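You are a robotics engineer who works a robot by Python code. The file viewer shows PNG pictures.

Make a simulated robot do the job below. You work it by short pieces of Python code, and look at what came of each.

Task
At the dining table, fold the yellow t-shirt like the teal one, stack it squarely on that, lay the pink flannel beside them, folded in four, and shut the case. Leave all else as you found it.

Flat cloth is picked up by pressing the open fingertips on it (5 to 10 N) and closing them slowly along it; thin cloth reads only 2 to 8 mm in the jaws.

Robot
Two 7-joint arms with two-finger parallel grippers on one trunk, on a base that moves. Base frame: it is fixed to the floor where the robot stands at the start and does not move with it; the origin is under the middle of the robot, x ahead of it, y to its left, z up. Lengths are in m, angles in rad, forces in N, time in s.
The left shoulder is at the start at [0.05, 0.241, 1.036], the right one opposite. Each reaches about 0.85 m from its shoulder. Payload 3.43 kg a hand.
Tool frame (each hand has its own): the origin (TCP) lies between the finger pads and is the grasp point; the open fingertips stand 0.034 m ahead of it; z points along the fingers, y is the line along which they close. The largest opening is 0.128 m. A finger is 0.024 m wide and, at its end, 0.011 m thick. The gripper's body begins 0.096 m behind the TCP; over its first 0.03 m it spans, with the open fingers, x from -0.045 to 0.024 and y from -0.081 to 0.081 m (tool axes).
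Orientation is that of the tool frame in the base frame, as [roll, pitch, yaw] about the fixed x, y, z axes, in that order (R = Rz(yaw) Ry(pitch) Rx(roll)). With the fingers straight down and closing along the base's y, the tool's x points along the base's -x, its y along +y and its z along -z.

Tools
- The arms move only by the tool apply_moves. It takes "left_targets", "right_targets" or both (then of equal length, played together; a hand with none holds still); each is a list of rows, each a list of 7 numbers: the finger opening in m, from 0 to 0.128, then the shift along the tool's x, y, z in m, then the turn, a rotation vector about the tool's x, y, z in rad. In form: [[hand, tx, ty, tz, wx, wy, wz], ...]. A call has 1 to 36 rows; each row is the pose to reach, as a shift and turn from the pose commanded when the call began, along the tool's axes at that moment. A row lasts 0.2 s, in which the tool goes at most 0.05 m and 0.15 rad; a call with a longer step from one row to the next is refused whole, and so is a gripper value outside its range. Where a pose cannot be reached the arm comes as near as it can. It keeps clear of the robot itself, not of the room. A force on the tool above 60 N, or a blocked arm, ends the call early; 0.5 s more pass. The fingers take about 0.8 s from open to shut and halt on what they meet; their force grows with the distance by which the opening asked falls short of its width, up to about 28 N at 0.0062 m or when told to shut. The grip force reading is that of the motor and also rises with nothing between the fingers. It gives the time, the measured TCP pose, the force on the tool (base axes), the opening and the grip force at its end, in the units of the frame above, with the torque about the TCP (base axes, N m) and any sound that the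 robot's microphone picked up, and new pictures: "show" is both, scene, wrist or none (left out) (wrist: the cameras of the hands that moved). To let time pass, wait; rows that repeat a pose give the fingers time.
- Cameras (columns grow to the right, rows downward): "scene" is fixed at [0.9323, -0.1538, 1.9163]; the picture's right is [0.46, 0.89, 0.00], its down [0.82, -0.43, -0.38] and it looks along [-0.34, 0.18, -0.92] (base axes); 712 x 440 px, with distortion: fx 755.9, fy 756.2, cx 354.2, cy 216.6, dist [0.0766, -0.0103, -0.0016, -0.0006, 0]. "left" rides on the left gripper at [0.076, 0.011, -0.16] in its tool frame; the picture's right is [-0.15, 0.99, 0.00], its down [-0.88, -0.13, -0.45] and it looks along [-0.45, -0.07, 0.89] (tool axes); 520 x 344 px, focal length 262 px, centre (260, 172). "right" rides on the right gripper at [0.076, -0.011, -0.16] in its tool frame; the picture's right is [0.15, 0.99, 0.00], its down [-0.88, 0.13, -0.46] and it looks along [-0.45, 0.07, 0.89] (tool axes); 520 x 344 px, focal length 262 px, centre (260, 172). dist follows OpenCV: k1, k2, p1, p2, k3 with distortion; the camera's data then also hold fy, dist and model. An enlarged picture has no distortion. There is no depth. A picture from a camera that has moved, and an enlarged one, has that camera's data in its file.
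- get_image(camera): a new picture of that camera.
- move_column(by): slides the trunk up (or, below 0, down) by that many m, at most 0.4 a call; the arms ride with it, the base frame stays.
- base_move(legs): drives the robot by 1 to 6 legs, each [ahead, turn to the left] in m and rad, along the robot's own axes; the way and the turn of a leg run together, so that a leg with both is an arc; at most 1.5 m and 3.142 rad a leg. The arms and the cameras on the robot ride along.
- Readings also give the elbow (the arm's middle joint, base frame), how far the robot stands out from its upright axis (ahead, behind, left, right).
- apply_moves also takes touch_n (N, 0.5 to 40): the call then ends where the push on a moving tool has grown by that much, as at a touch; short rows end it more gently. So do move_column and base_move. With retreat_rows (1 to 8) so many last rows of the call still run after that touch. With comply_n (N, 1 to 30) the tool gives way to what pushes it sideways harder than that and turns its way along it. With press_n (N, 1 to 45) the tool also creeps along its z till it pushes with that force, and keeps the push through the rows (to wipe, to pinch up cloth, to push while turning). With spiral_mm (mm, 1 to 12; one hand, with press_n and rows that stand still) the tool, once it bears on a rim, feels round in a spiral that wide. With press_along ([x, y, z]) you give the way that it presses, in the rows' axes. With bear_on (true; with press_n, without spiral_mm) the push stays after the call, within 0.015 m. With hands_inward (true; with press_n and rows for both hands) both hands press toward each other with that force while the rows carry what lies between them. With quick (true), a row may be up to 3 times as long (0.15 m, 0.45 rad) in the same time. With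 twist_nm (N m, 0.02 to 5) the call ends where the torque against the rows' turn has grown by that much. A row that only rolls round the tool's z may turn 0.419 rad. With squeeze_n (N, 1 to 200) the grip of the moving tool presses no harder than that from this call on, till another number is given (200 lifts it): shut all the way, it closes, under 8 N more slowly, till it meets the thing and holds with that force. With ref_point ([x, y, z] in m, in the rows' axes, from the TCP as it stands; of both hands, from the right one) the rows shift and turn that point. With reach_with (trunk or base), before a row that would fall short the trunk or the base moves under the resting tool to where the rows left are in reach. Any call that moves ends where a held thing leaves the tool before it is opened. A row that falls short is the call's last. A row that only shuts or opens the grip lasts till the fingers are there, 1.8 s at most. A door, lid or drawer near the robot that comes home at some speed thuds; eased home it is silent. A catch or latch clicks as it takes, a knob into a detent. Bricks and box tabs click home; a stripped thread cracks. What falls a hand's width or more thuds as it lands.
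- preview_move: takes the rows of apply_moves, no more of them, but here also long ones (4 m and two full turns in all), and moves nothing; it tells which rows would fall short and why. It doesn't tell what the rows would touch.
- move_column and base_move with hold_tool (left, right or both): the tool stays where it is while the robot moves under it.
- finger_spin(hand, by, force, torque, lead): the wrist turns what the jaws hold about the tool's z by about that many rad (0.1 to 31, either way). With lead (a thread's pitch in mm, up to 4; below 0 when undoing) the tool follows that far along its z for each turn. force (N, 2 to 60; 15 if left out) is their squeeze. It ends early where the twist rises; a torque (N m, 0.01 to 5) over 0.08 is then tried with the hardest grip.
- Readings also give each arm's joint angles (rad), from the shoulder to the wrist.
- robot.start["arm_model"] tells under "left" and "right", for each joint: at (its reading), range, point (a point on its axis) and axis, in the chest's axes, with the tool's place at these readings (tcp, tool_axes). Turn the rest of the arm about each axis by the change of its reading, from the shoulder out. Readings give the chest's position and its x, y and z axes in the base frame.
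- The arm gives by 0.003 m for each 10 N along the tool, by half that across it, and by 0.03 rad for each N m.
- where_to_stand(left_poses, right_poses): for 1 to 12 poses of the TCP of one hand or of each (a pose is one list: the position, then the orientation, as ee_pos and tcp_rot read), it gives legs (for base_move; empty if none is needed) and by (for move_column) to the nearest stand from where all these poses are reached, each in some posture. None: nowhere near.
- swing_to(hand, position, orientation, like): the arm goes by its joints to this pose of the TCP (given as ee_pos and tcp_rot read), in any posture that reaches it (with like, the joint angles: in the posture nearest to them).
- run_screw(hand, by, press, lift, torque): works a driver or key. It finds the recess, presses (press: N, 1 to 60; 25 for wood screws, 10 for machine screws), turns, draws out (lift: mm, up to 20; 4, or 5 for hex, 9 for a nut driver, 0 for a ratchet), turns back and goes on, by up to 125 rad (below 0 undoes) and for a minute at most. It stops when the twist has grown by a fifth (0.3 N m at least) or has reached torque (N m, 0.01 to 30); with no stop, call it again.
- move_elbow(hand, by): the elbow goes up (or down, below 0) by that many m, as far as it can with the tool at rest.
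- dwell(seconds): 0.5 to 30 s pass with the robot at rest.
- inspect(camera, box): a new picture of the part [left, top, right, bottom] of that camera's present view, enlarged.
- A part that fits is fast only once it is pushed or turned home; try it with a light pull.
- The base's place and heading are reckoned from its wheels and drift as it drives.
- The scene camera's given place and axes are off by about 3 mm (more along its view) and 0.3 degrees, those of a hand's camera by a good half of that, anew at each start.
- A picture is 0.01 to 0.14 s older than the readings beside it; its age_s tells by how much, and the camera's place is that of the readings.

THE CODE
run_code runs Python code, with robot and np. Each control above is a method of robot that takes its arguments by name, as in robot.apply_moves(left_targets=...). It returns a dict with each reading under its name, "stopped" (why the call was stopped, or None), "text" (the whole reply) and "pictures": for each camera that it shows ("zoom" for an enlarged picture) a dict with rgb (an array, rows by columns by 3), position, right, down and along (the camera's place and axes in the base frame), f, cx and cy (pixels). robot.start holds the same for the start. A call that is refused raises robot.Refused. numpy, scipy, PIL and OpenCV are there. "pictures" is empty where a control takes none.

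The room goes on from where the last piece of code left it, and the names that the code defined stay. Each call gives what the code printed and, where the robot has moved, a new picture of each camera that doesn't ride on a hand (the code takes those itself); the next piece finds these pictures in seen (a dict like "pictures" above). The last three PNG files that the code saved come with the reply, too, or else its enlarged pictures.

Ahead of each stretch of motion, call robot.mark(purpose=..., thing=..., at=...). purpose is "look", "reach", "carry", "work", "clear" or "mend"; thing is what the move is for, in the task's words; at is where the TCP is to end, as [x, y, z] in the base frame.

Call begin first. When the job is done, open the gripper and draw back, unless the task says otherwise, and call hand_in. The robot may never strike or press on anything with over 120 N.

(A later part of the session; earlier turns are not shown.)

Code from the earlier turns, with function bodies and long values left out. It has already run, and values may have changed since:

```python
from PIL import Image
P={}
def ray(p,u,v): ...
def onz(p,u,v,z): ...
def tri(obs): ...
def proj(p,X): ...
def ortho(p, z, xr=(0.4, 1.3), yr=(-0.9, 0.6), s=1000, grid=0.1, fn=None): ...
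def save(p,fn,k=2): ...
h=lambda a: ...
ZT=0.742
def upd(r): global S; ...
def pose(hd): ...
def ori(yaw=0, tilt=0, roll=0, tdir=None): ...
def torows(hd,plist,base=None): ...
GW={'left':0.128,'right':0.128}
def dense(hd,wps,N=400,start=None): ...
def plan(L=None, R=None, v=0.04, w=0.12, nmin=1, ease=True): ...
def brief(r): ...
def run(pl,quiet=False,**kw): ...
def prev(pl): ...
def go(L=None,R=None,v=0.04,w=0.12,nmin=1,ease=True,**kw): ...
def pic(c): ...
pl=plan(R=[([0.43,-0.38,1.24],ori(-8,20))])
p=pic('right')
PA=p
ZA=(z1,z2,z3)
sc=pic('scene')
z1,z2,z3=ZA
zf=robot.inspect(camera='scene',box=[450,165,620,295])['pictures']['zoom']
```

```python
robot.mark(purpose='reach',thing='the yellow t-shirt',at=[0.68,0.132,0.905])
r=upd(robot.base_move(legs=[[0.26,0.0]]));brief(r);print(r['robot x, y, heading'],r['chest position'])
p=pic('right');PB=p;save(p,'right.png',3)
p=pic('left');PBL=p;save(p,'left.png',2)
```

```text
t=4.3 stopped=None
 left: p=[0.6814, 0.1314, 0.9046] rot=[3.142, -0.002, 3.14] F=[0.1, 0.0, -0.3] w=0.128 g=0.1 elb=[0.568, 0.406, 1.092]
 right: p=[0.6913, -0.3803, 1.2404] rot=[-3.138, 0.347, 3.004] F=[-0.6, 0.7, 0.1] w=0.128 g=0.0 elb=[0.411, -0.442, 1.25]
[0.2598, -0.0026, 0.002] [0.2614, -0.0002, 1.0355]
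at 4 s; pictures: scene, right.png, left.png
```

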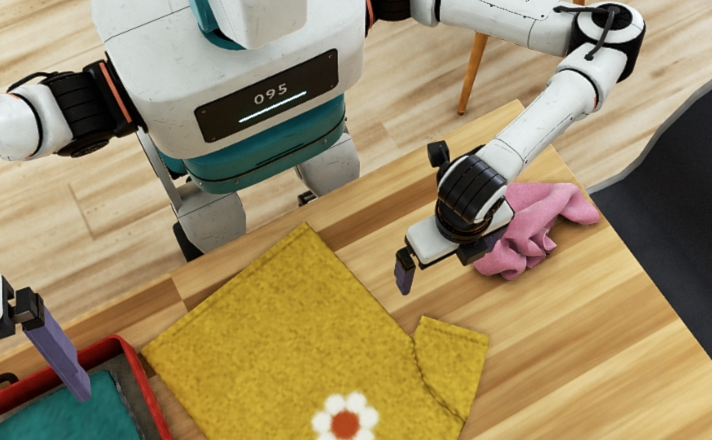

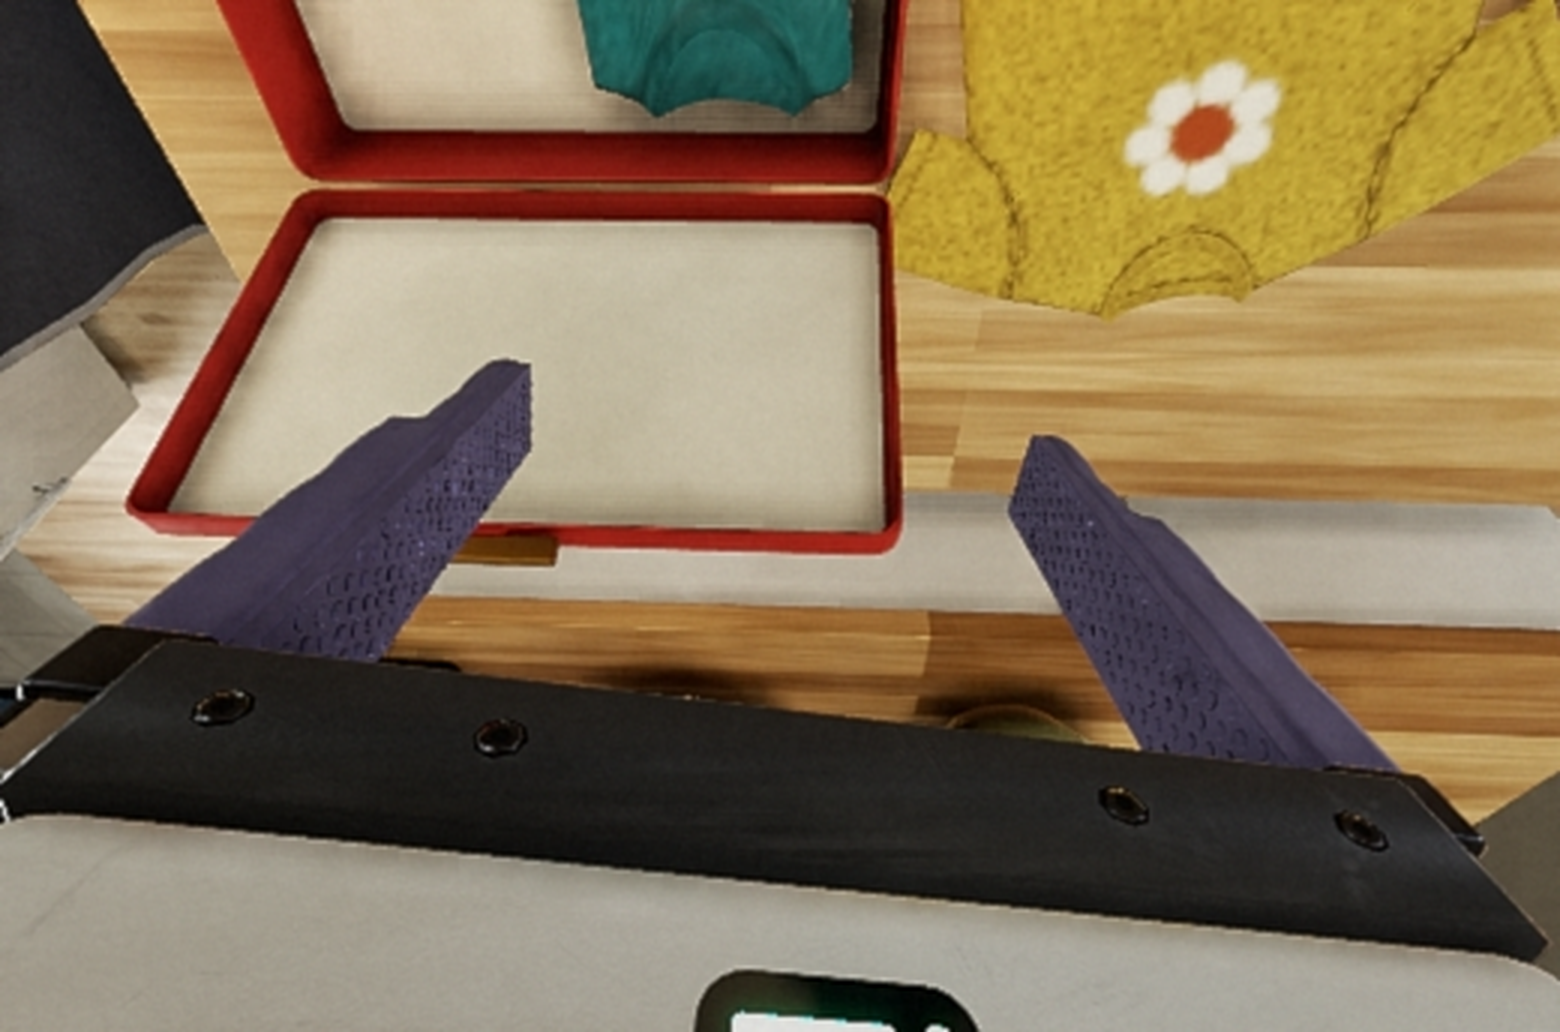

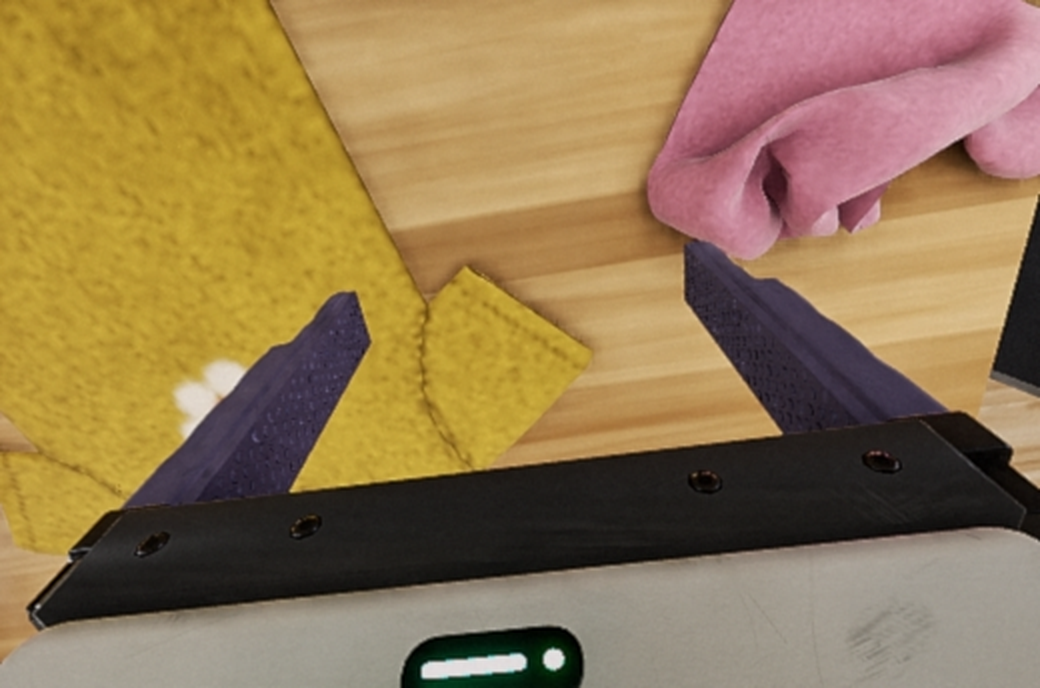

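```python
h3=lambda a:(a-1)/3
zz=robot.inspect(camera='right',box=[290,10,500,125])['pictures']['zoom'];save(zz,'z0.png',2.5);ZB=zz
ortho(zz,ZT+0.002,xr=(0.68,1.0),yr=(-0.36,0.2),s=2200,grid=0.05,fn='o.png')
zz=robot.inspect(camera='right',box=[20,50,320,200])['pictures']['zoom'];save(zz,'z1.png',3);ZL=zz
print('rim far-left',tri([(PA,h3(853),h3(452)),(PB,h3(885),h3(178))]))
print('lid hinge-left',tri([(PA,h3(853),h3(470)),(PB,h3(885),h3(198))]))
for uv in [(290,160),(878,165),(530,456),(853,455)]: print('rimA',onz(PA,h3(uv[0]),h3(uv[1]),0.816))
for uv in [(305,177),(885,182)]: print('rimB',onz(PB,h3(uv[0]),h3(uv[1]),0.816))
def ony(p,u,v,y):
    o,d=ray(p,u,v); return o+d*(y-o[1])/d[1]
for y in (-0.322,-0.326,-0.33): print('lid top-left',ony(PB,h3(901),h3(520),y))
for y in (-0.74,-0.75,-0.76): print('lid top-right',ony(PB,h3(128),h3(505),y), ony(PB,h3(296),h3(198),y))
```

```text
rim far-left (array([ 0.8085, -0.3311,  0.8025]), [0.0016, 0.0016])
lid hinge-left (array([ 0.8144, -0.331 ,  0.8213]), [0.0014, 0.0014])
rimA [ 0.5375 -0.7495  0.816 ]
rimA [ 0.5321 -0.3342  0.816 ]
rimA [ 0.8157 -0.6425  0.816 ]
rimA [ 0.8001 -0.3333  0.816 ]
rimB [ 0.8111 -0.7468  0.816 ]
rimB [ 0.8056 -0.3303  0.816 ]
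lid top-left [ 0.8913 -0.322   1.0576]
lid top-left [ 0.8658 -0.326   1.0816]
lid top-left [ 0.8403 -0.33    1.1055]
lid top-right [ 0.8689 -0.74    1.0892] [ 0.8129 -0.74    0.8453]
lid top-right [ 0.8772 -0.75    1.0817] [ 0.8196 -0.75    0.8312]
lid top-right [ 0.8855 -0.76    1.0742] [ 0.8264 -0.76    0.8171]
at 4 s; pictures: z0.png, o.png, z1.png
```

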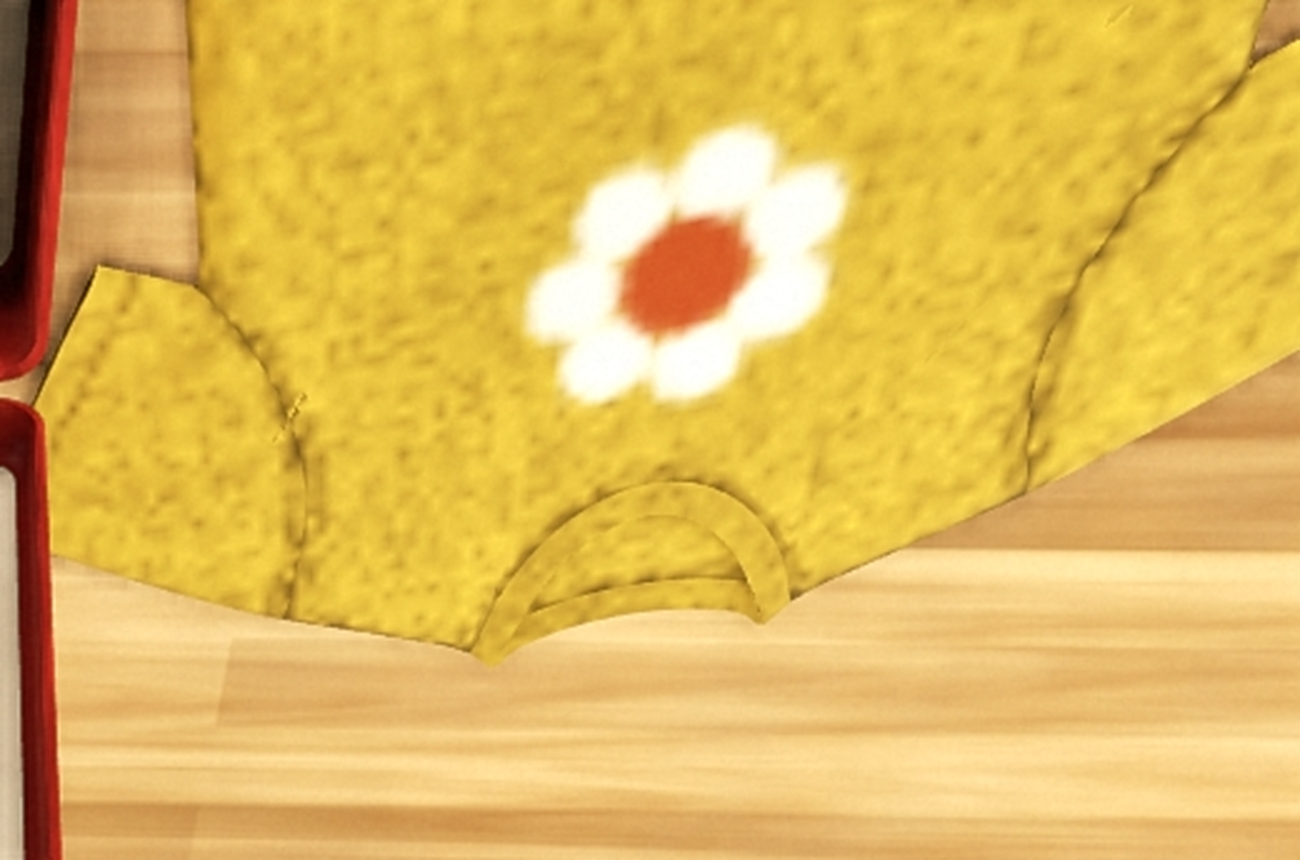

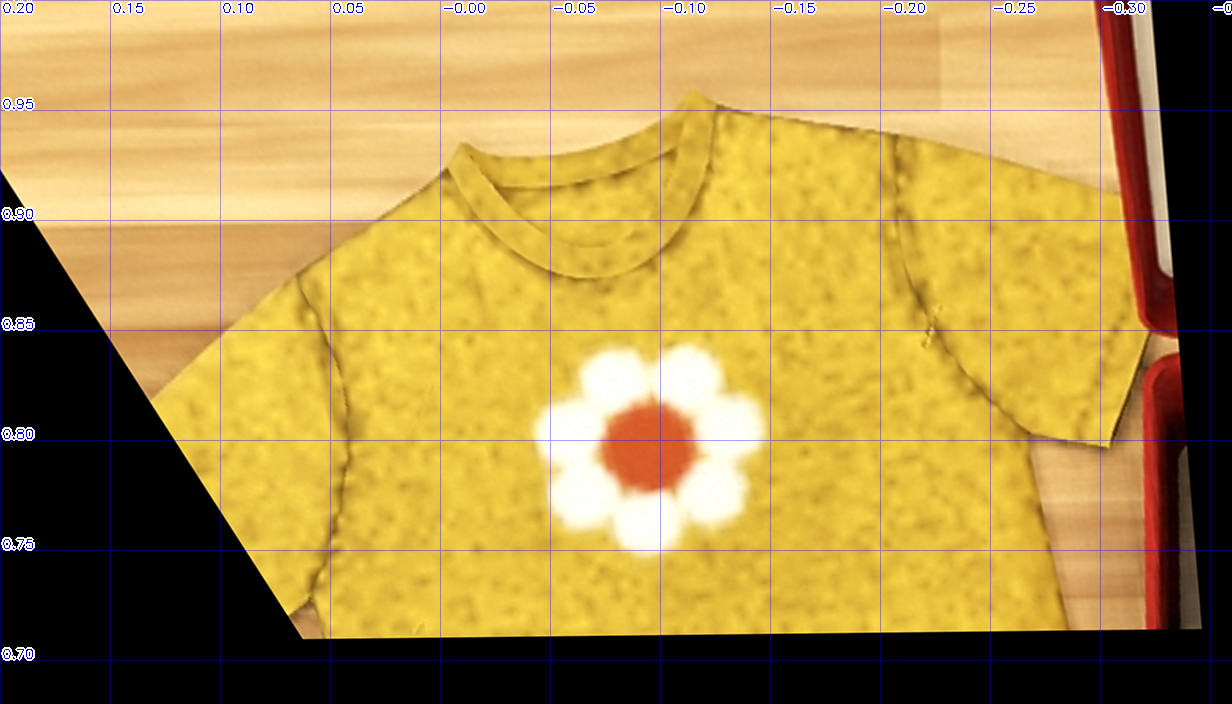

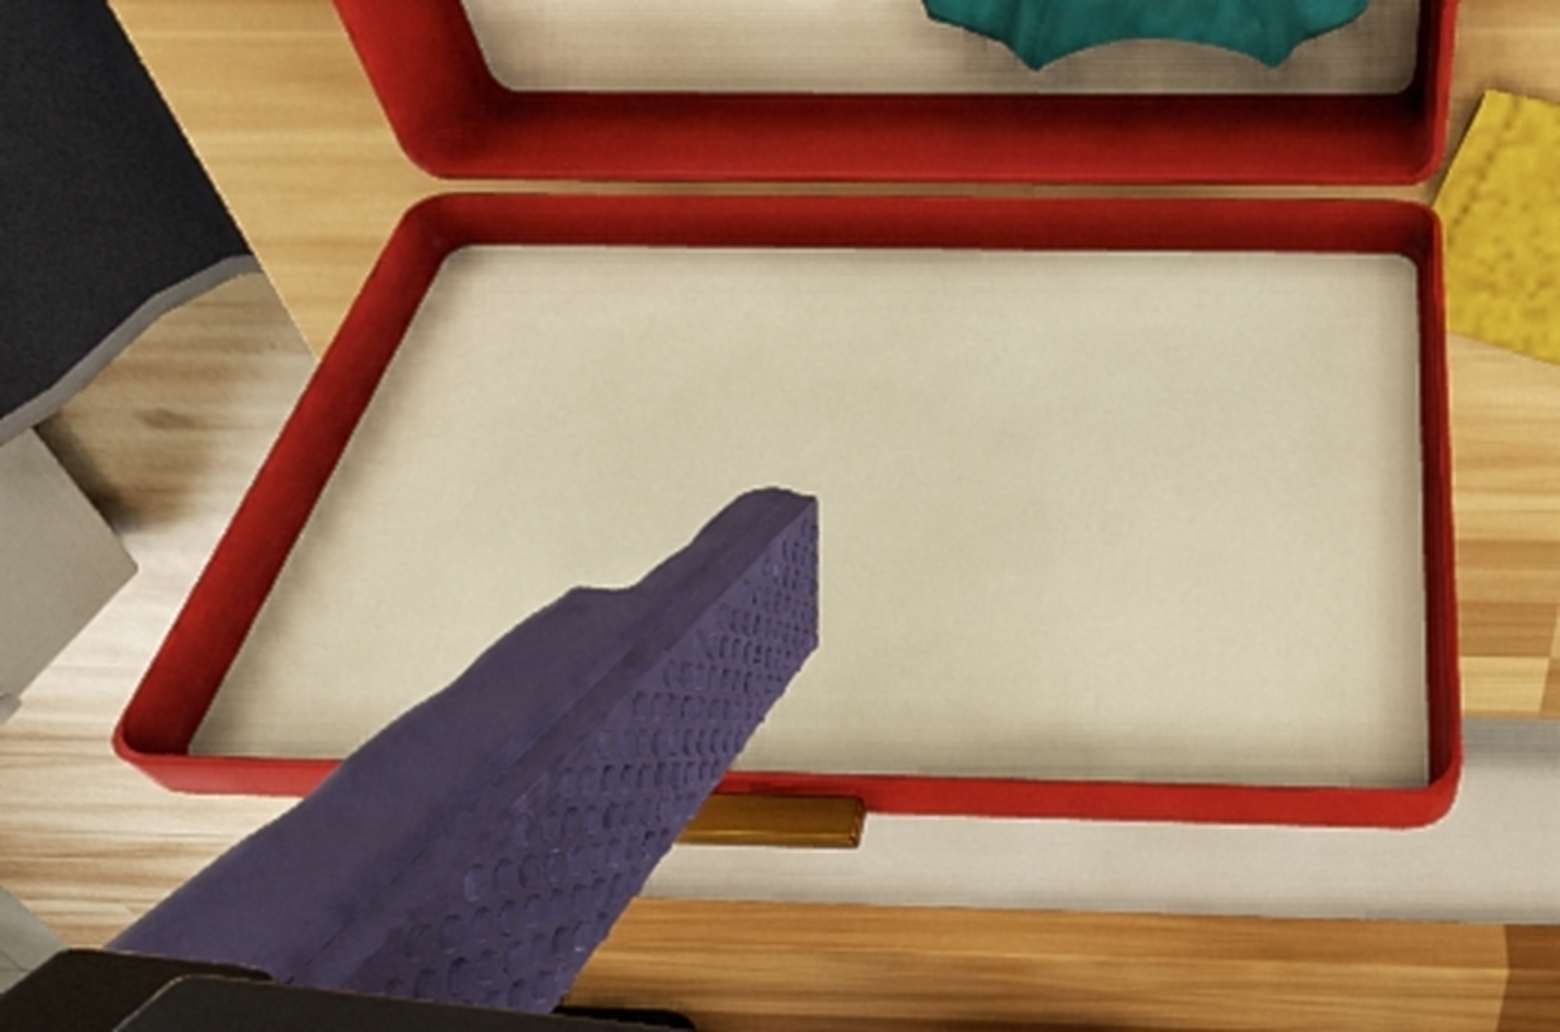

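```python
def uvframe(o,ang):
    a=np.radians(ang);u=np.array([np.cos(a),np.sin(a),0]);v=np.array([-np.sin(a),np.cos(a),0]);return (lambda U,V,z: np.array([o[0],o[1],0])+U*u+V*v+np.array([0,0,z])),u,v
SH,su,sv=uvframe((0.511,-0.1645),13.05)
W0=0.036
ZG=ZT+0.034+0.002
gL=SH(0.008+W0/2,0.141,ZG);gR=SH(0.008+W0/2,-0.141,ZG)
up=lambda p,d:np.array(p)+[0,0,d]
oL,oR=ori(103),ori(-77)
print(gL,gR)
c=-0.035
def seqprev(L=None,R=None):
    a={}
    for hd,x in(('left',L),('right',R)):
        if x is not None: a[hd+'_targets']=torows(hd,[(p,Rr,0.03) for p,Rr in x])
    print(robot.preview_move(**a)['text'])
for t in (0,20,35):
  print('tilt in',t)
  seqprev(L=[(up(gL,0.05),oL),(gL,oL),([0.50,c+0.08,1.0],ori(95,t/2,tdir=-90)),([0.485,c+0.139,1.18],ori(90,t,tdir=-90)),([0.7,c+0.139,0.98],ori(90,10,tdir=0)),([0.88,c+0.139,0.79],ori(90,22,tdir=0))],
        R=[(up(gR,0.05),oR),(gR,oR),([0.53,c-0.195,1.0],ori(-85,t/2,tdir=90)),([0.485,c-0.139,1.18],ori(-90,t,tdir=90)),([0.7,c-0.139,0.98],ori(-90,10,tdir=0)),([0.88,c-0.139,0.79],ori(-90,22,tdir=0))])
```

```text
[ 0.5045 -0.0213  0.778 ] [ 0.5682 -0.296   0.778 ]
tilt in 0
left hand would fall short: row 3, 4, 5 (row 3: the arm would meet the robot's body; short by 0.009 m and 0.0 rad; another posture of the arm reaches the last pose; with reach_with the robot looks for a place from which the rows are in reach)
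tilt in 20
left hand would fall short: row 4, 5 (row 4: the arm would meet the robot's body; short by 0.134 m and 0.14 rad; another posture of the arm reaches the last pose; with reach_with the robot looks for a place from which the rows are in reach)
tilt in 35
left hand would fall short: row 4 (row 4: the arm would meet the robot's body; short by 0.073 m and 0.122 rad; another posture of the arm reaches the last pose; with reach_with the robot looks for a place from which the rows are in reach)
at 4 s; pictures: scene
```

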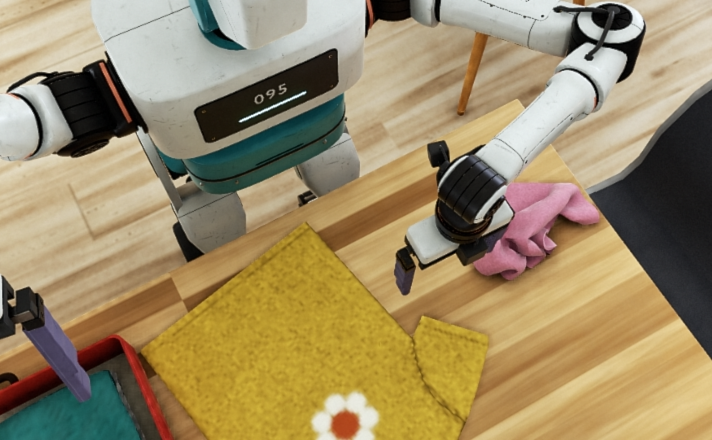

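```python
def O(yaw,tx=0,ty=0):
    # yaw, then fingers lean toward +x by tx deg and toward +y by ty deg
    t=np.hypot(tx,ty)
    return ori(yaw,t,tdir=np.degrees(np.arctan2(ty,tx))) if t>0 else ori(yaw)
for x,tx,ty in [(0.485,-12,0),(0.485,-12,15),(0.485,-20,20),(0.51,0,0),(0.53,0,0),(0.53,0,20)]:
  print(x,tx,ty)
  seqprev(L=[(up(gL,0.05),oL),(gL,oL),([x+0.025,c+0.08,1.0],O(95,tx/2,-ty/2)),([x,c+0.139,1.18],O(90,tx,-ty)),([0.7,c+0.139,0.98],O(90,10)),([0.88,c+0.139,0.79],O(90,22))],
        R=[(up(gR,0.05),oR),(gR,oR),([x+0.05,c-0.195,1.0],O(-85,tx/2,ty/2)),([x,c-0.139,1.18],O(-90,tx,ty)),([0.7,c-0.139,0.98],O(-90,10)),([0.88,c-0.139,0.79],O(-90,22))])
```

```text
0.485 -12 0
every row is in reach
0.485 -12 15
every row is in reach
0.485 -20 20
left hand would fall short: row 4 (row 4: the arm would meet the robot's body; short by 0.052 m and 0.07 rad; another posture of the arm reaches the last pose; with reach_with the robot looks for a place from which the rows are in reach)
0.51 0 0
left hand would fall short: row 4 (row 4: the arm would meet the robot's body; short by 0.019 m and 0.017 rad; another posture of the arm reaches the last pose; with reach_with the robot looks for a place from which the rows are in reach)
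0.53 0 0
every row is in reach
0.53 0 20
every row is in reach
at 4 s; pictures: scene
```

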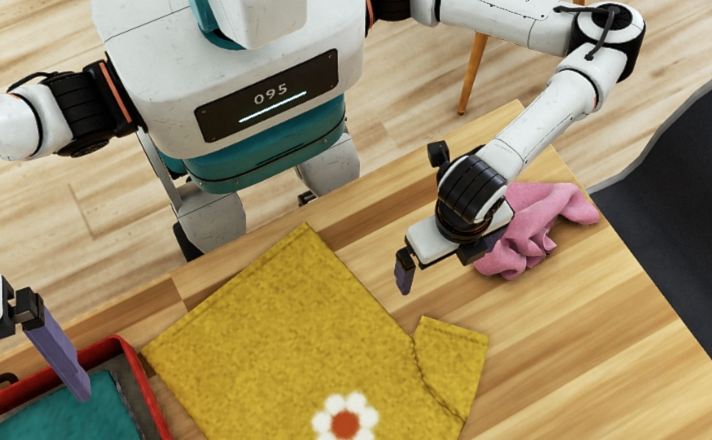

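```python
robot.mark(purpose='reach',thing='the yellow t-shirt, its hem corners',at=list(map(float,gL)))
pl=plan(L=[([0.56,0.02,0.88],ori(70),0.06),(up(gL,0.035),oL,W0)],R=[([0.585,-0.298,0.95],ori(-60,5),0.06),(up(gR,0.035),oR,W0)],v=0.045,w=0.135)
r=prev(pl)
if 'every row' in r['text']:
    r=run(pl)
    def views(z=ZT+0.002,k=2):
        a=pic('left');b=pic('right')
        Image.fromarray(np.hstack([a['rgb'],b['rgb']])).resize((int(1040*1.5),int(344*1.5)),Image.LANCZOS).save('hands.png')
    views()
    a=ortho(P['left'],ZT+0.002,xr=(0.42,0.6),yr=(-0.1,0.06),s=3500,grid=0.02)
    b=ortho(P['right'],ZT+0.002,xr=(0.48,0.66),yr=(-0.38,-0.22),s=3500,grid=0.02)
    Image.fromarray(np.hstack([a,b])).save('o.png')
```

```text
15 rows: every row is in reach
t=8.1 stopped=None
 left: p=[0.5052, -0.0215, 0.8127] rot=[-3.14, 0.0, -1.34] F=[-0.9, -0.5, 1.1] w=0.035 g=0.0 elb=[0.61, 0.25, 1.122]
 right: p=[0.5686, -0.2958, 0.8129] rot=[3.14, 0.003, 1.794] F=[-0.4, -0.5, 2.0] w=0.035 g=0.0 elb=[0.393, -0.538, 1.076]
  > left joints allow a turn about the tool's z of: [1.222, -3.142]
  > right joints allow a turn about the tool's z of: [3.665, -2.094]
at 8 s; pictures: scene, hands.png, o.png
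```

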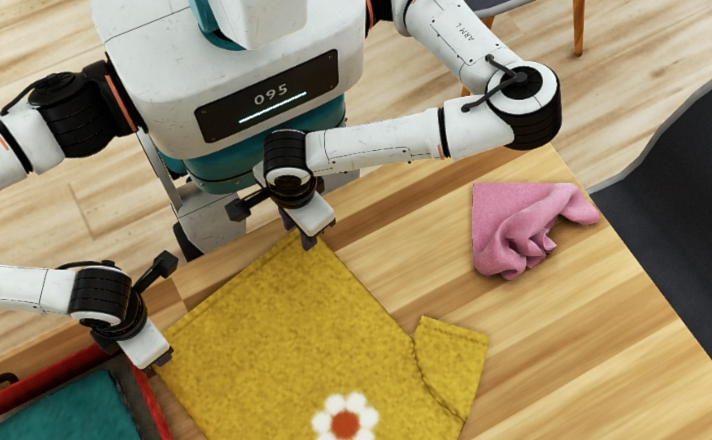

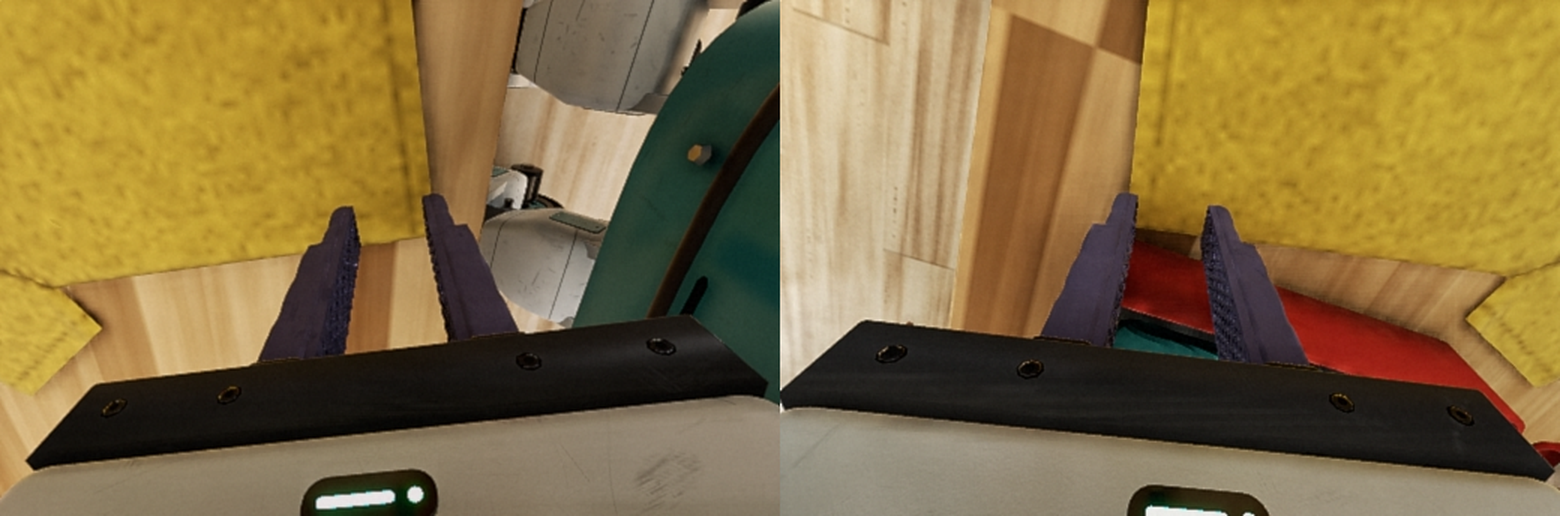

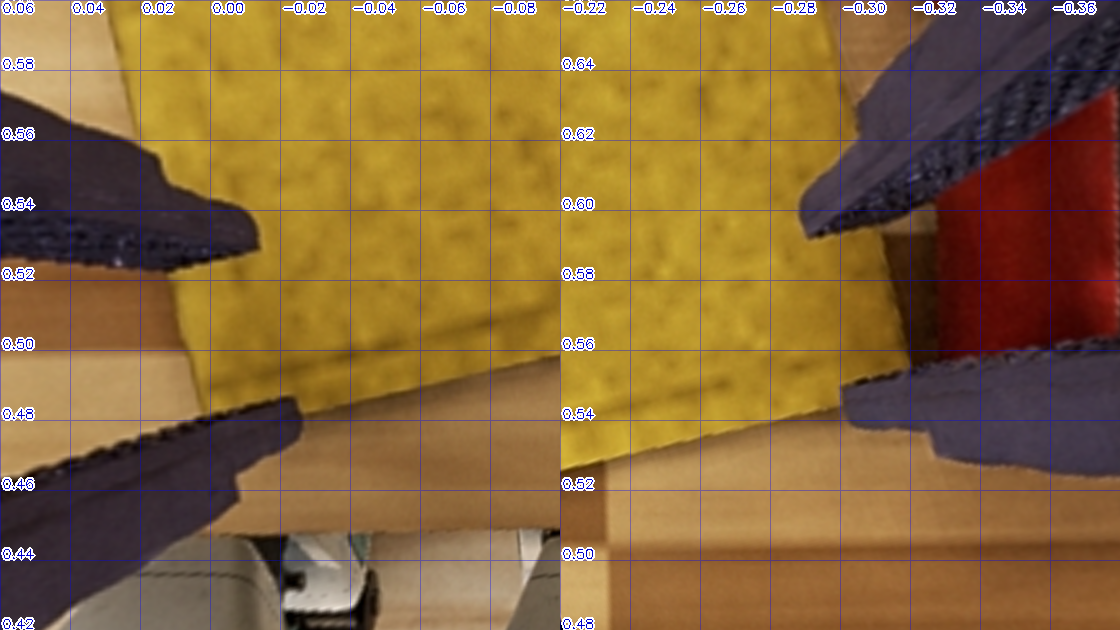

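```python
gL=gL+[0.001,0.003,0];gR=gR+[0.001,0.003,0]
r=go(L=[(up(gL,0.003),oL)],R=[(up(gR,0.003),oR)],v=0.015)
def still(hds,n,w=None):
    return {hd+'_targets':[[GW[hd] if w is None else w,0,0,0,0,0,0]]*n for hd in hds}
r=upd(robot.apply_moves(**still(('left','right'),4),press_n=7));brief(r)
```

```text
t=9.4 stopped=None
 left: p=[0.5049, -0.0183, 0.7811] rot=[3.142, 0.002, -1.342] F=[0.0, -0.8, -0.3] w=0.035 g=0.0 elb=[0.615, 0.247, 1.106]
 right: p=[0.5694, -0.2929, 0.7814] rot=[-3.136, -0.002, 1.803] F=[0.1, 0.2, 1.8] w=0.035 g=0.1 elb=[0.402, -0.537, 1.067]
  > left joints allow a turn about the tool's z of: [1.222, -2.269]
  > right joints allow a turn about the tool's z of: [3.665, -2.094]
t=10.3 stopped=None
 left: p=[0.5056, -0.0186, 0.7766] rot=[3.142, 0.0, -1.342] F=[-0.6, -0.6, 7.1] w=0.0352 g=0.3 elb=[0.616, 0.246, 1.104]
 right: p=[0.5697, -0.293, 0.7784] rot=[-3.138, -0.002, 1.803] F=[-1.3, -0.6, 3.6] w=0.035 g=0.1 elb=[0.403, -0.537, 1.066]
  > left joints allow a turn about the tool's z of: [3.665, -2.269]
  > right joints allow a turn about the tool's z of: [3.665, -2.094]
at 10 s; pictures: scene
```

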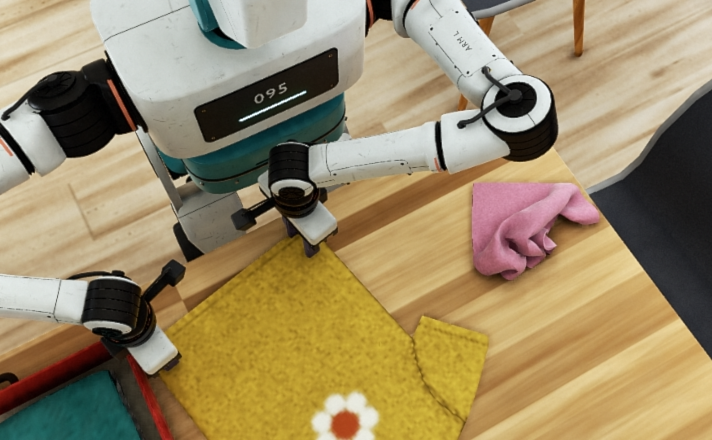

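```python
def pinch(shifts,pre=3,n=6,post=2,F=7,along=None):
    a={}
    for hd,sft in shifts.items():
        p0,R0=pose(hd);d=R0.inv().apply(np.array(sft,float));w0=GW[hd]
        rows=[[w0,0,0,0,0,0,0]]*pre
        for i in range(1,n+1):
            f=i/n;rows.append([float(w0*(1-f))]+list(map(float,d*f))+[0,0,0])
        rows+= [rows[-1]]*post
        a[hd+'_targets']=rows
    if along is not None: a['press_along']=list(map(float,along))
    r=upd(robot.apply_moves(**a,press_n=F))
    for hd in shifts: GW[hd]=0.0
    brief(r);return r
robot.mark(purpose='reach',thing='the yellow t-shirt, its hem corners',at=list(map(float,gL+su*0.016)))
r=pinch({'left':su*0.016,'right':su*0.016},F=8)
def zoomhands(box=(180,70,340,190),fn='hz.png'):
    a=robot.inspect(camera='left',box=list(box))['pictures']['zoom'];b=robot.inspect(camera='right',box=list(box))['pictures']['zoom']
    im=np.hstack([a['rgb'],b['rgb']]);Image.fromarray(im).resize((int(im.shape[1]*1.5),int(im.shape[0]*1.5)),Image.LANCZOS).save(fn)
views();zoomhands()
```

```text
t=12.7 stopped=None
 left: p=[0.5201, -0.0155, 0.7765] rot=[3.14, -0.009, -1.351] F=[-2.5, -1.9, 7.1] w=0.004 g=27.7 elb=[0.616, 0.257, 1.102]
 right: p=[0.5839, -0.2894, 0.776] rot=[-3.136, -0.007, 1.803] F=[-5.8, -1.4, 9.9] w=0.0058 g=4.7 elb=[0.416, -0.532, 1.069]
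  > left joints allow a turn about the tool's z of: [3.491, -2.793]
  > right joints allow a turn about the tool's z of: [3.665, -2.094]
at 13 s; pictures: scene, hands.png, hz.png
```

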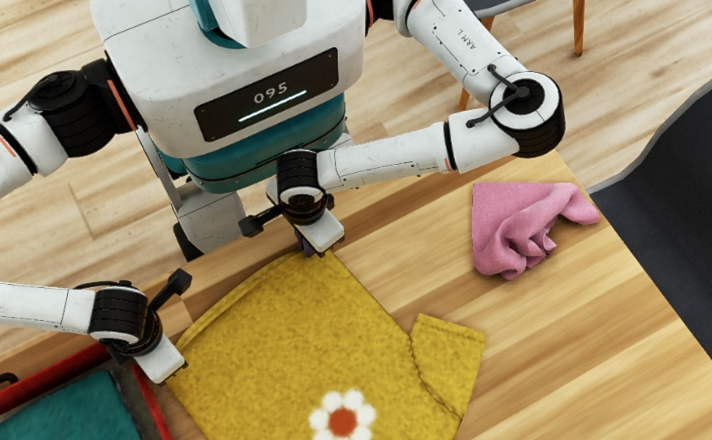

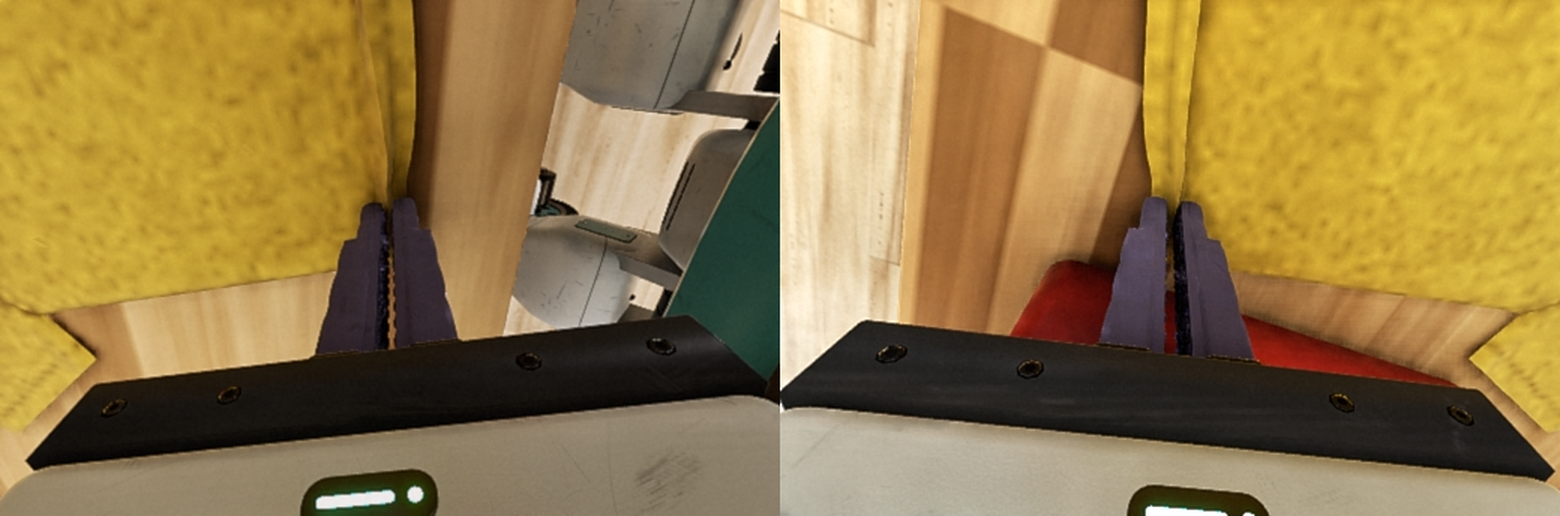

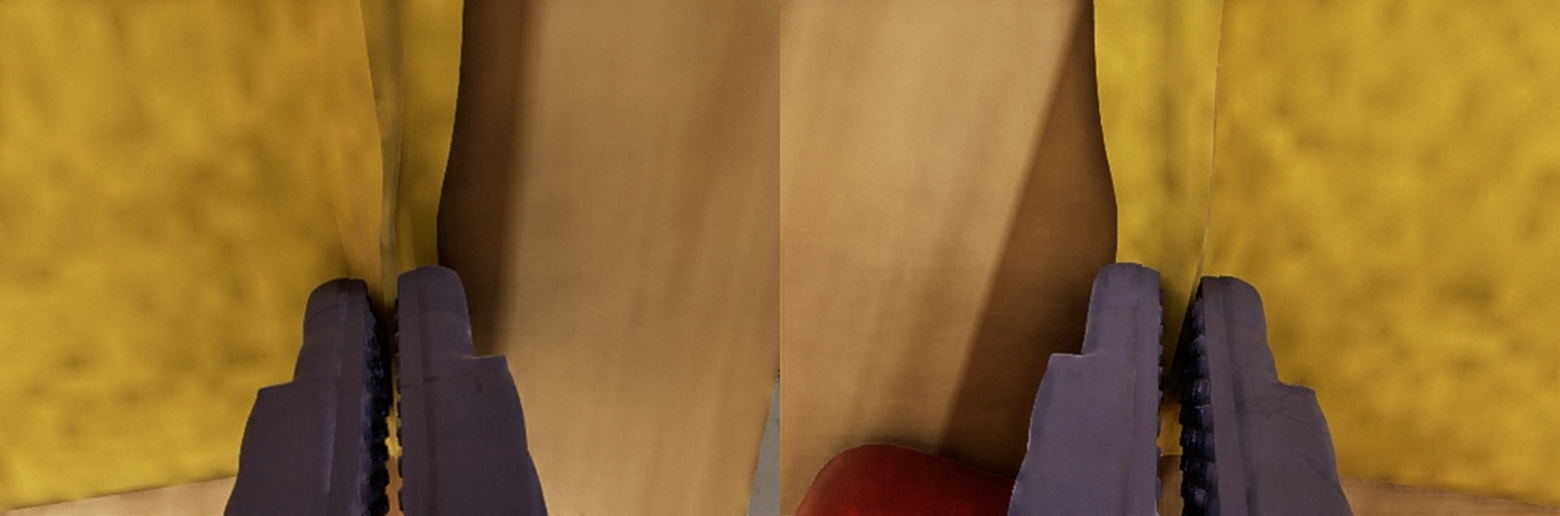

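```python
def pair(cx,cy,z,ang,half,tx=0,ty=0,w=None):
    F,u,v=uvframe((cx,cy),ang)
    return (F(0,half,z),O(90+ang,tx,-ty),w),(F(0,-half,z),O(-90+ang,tx,ty),w)
def gopair(lst,**kw):
    return go(L=[a for a,b in lst],R=[b for a,b in lst],**kw)
c=-0.035
robot.mark(purpose='work',thing='the yellow t-shirt: turn it face down',at=[0.485,c+0.14,1.18])
r=gopair([pair(0.556,-0.148,0.80,13,0.1405),pair(0.56,-0.075,0.90,9,0.140,-4)],v=0.025)
views()
```

```text
t=14.7 stopped=None
 left: p=[0.5392, 0.0635, 0.8979] rot=[3.074, 0.019, -1.409] F=[0.3, -1.5, -1.0] w=0.004 g=28.8 elb=[0.578, 0.361, 1.142]
 right: p=[0.5827, -0.2134, 0.8969] rot=[-3.079, -0.011, 1.726] F=[-1.5, -1.8, 0.9] w=0.0056 g=4.1 elb=[0.473, -0.487, 1.137]
  > left joints allow a turn about the tool's z of: [3.316, -3.665]
  > right joints allow a turn about the tool's z of: [3.665, -2.443]
at 15 s; pictures: scene, hands.png
```

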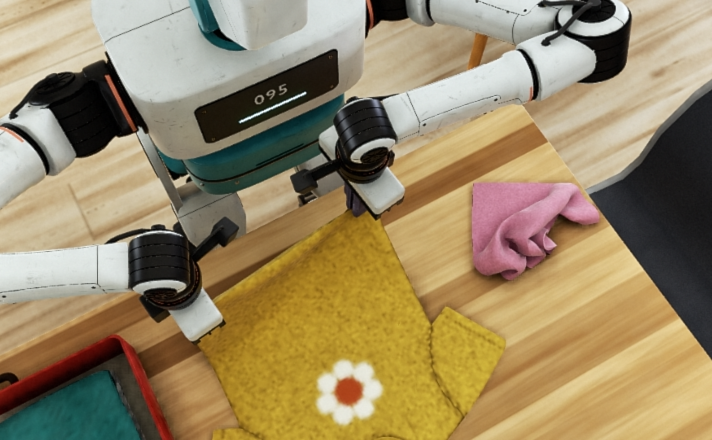

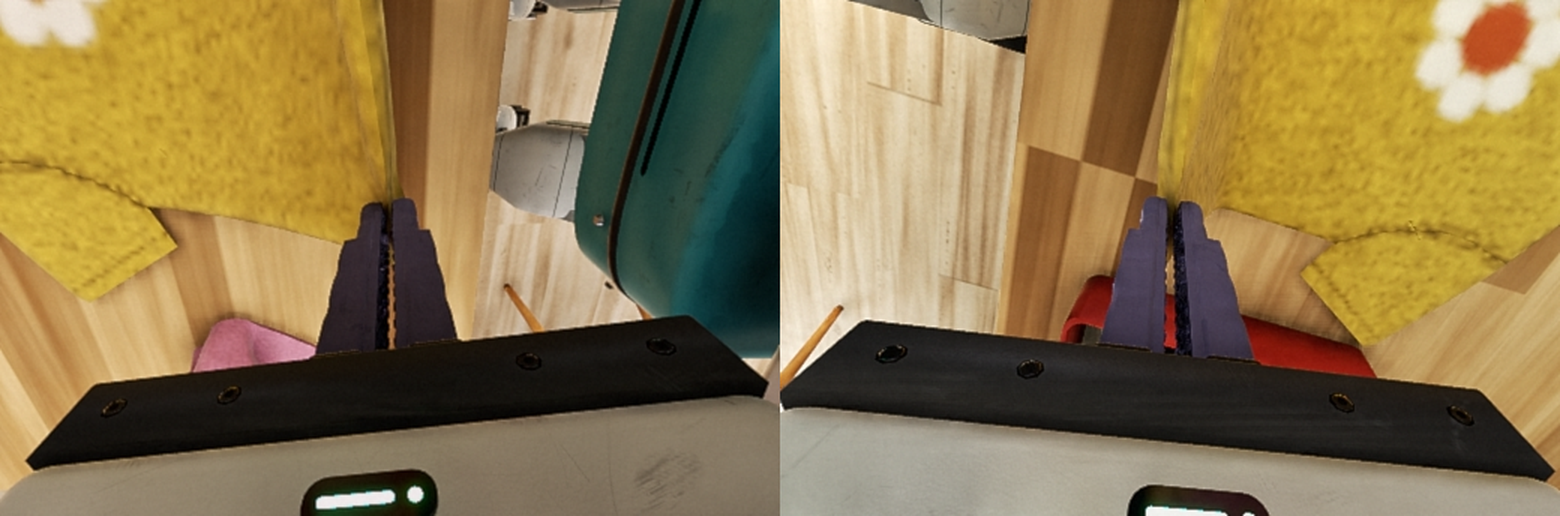

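```python
lst=[pair(0.53,-0.045,1.03,4,0.140,-8,4),pair(0.485,c,1.185,1,0.140,-13,8)]
pl=plan(L=[a for a,b in lst],R=[b for a,b in lst],v=0.03)
r=prev(pl)
if 'every row' in r['text']:
    r=run(pl);views()
```

```text
12 rows: every row is in reach
t=18.0 stopped=None
 left: p=[0.4825, 0.1045, 1.1851] rot=[2.909, -0.134, -1.539] F=[-0.6, -1.6, -1.0] w=0.004 g=28.3 elb=[0.506, 0.378, 1.235]
 right: p=[0.487, -0.1728, 1.185] rot=[-2.915, -0.136, 1.574] F=[-0.2, -1.8, -0.3] w=0.0056 g=3.8 elb=[0.411, -0.429, 1.262]
  > left joints allow a turn about the tool's z of: [2.967, -3.491]
  > right joints allow a turn about the tool's z of: [3.491, -2.618]
at 18 s; pictures: scene, hands.png
```

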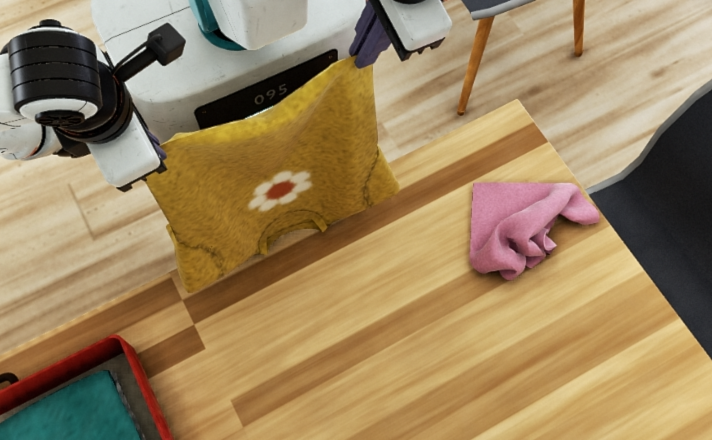

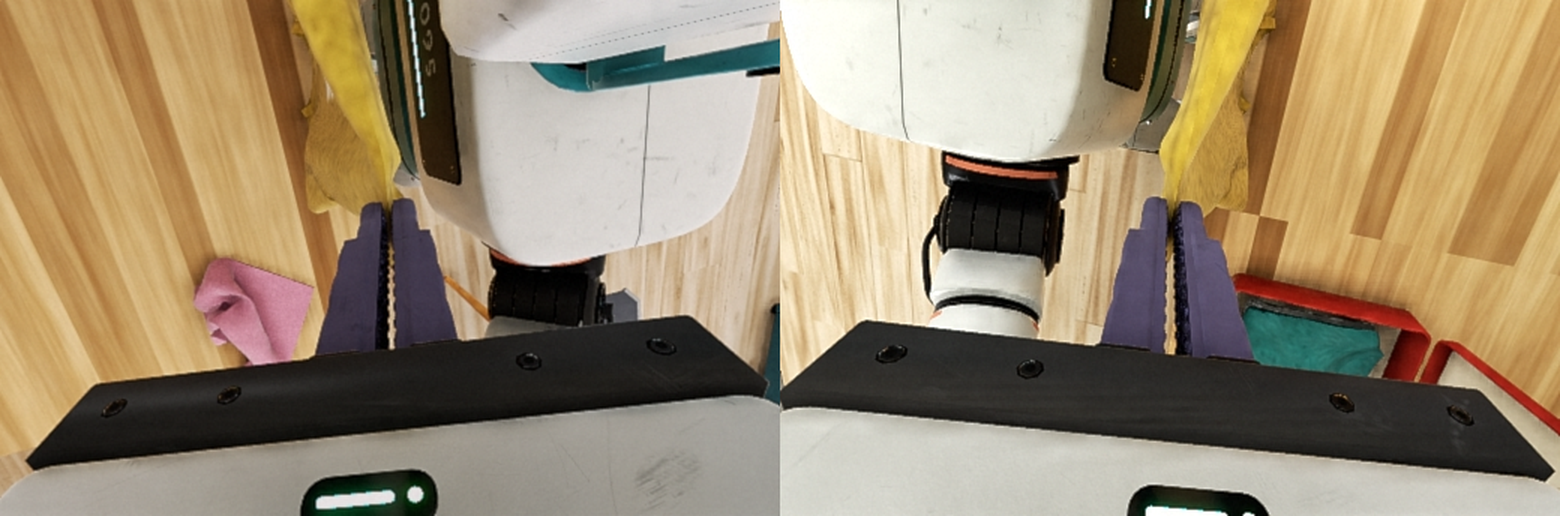

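```python
zs=robot.inspect(camera='scene',box=[130,40,430,310])['pictures']['zoom'];save(zs,'z0.png',2)
zoomhands((170,0,350,150))
print(robot.get_image(camera='scene')['text'])
```

```text
taken
at 20 s; pictures: z0.png, hz.png
```

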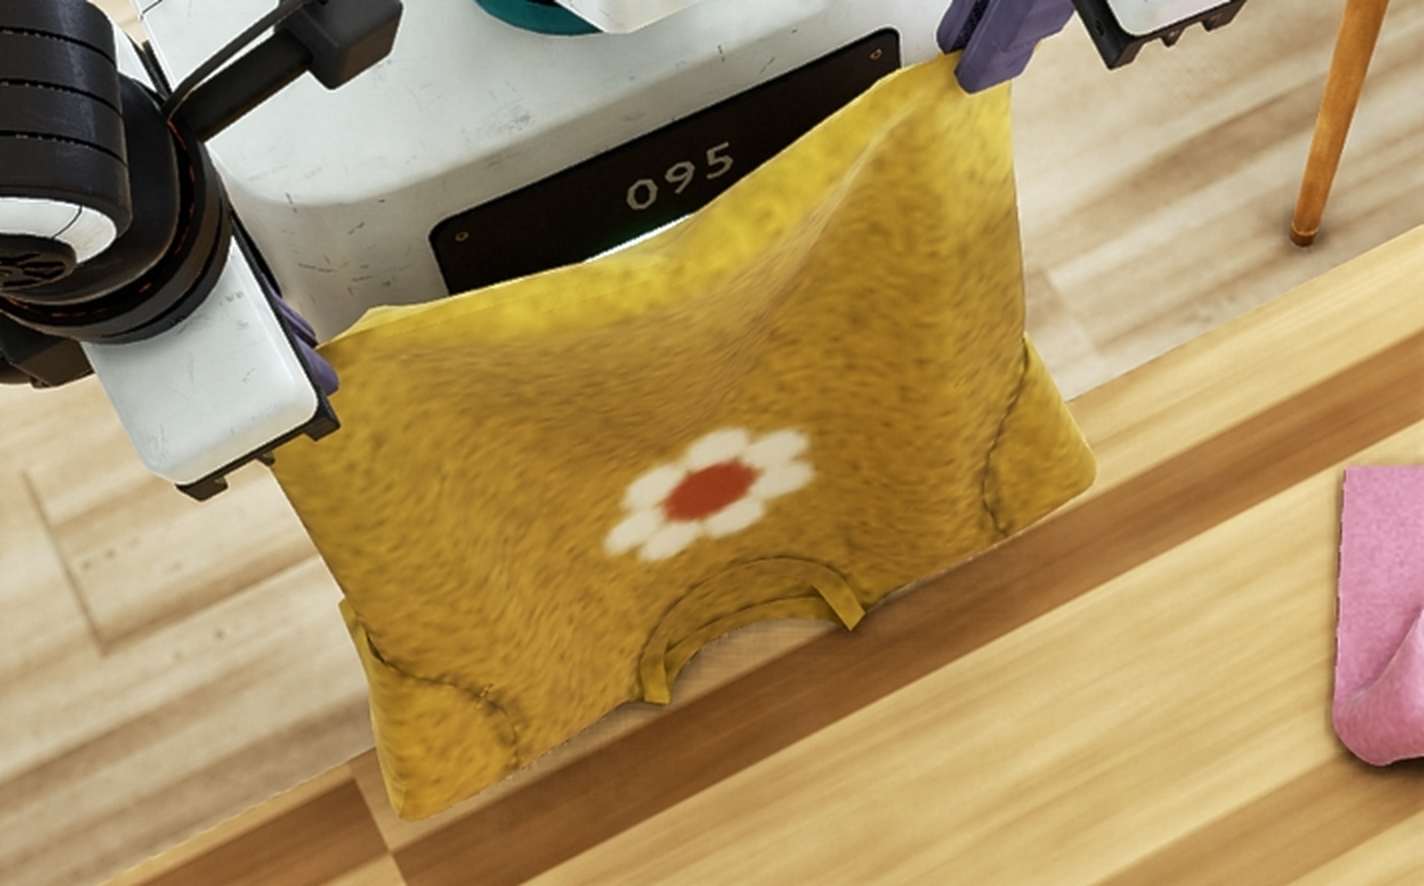

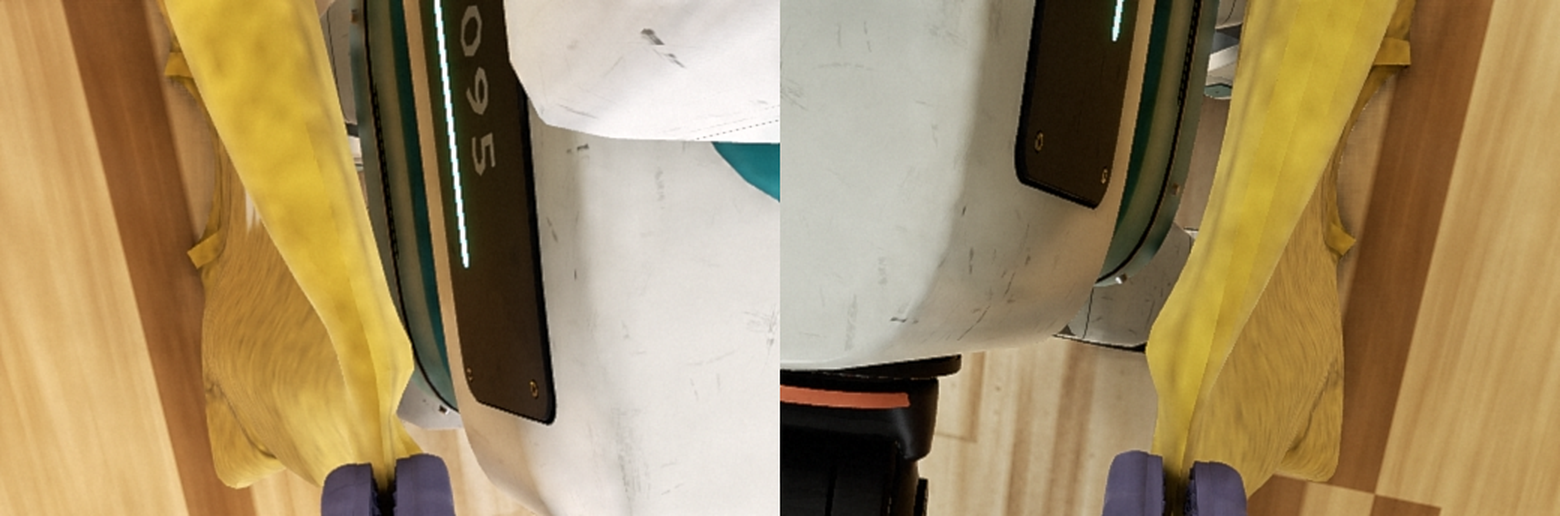

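```python
robot.mark(purpose='work',thing='the yellow t-shirt: lay it face down',at=[0.875,c+0.14,0.788])
lst=[pair(0.474,c,1.21,1,0.1405,-14,6),pair(0.492,c,1.20,1,0.1405,-14,5),pair(0.54,c,1.155,1,0.1405,-13,3),pair(0.70,c,0.985,1,0.1405,-5),pair(0.83,c,0.845,1,0.1405,6),pair(0.878,c,0.788,1,0.1405,12)]
pl=plan(L=[a for a,b in lst],R=[b for a,b in lst],v=0.026)
r=prev(pl)
if 'every row' in r['text']:
    r=run(pl);views()
```

```text
25 rows: right hand would fall short: row 2 (row 2: joint 1, 6 at its end (1 is at the shoulder); short by 0.01 m and 0.017 rad; another posture of the arm reaches the last pose; with reach_with the robot looks for a place from which the rows are in reach)
at 20 s; pictures: scene
```

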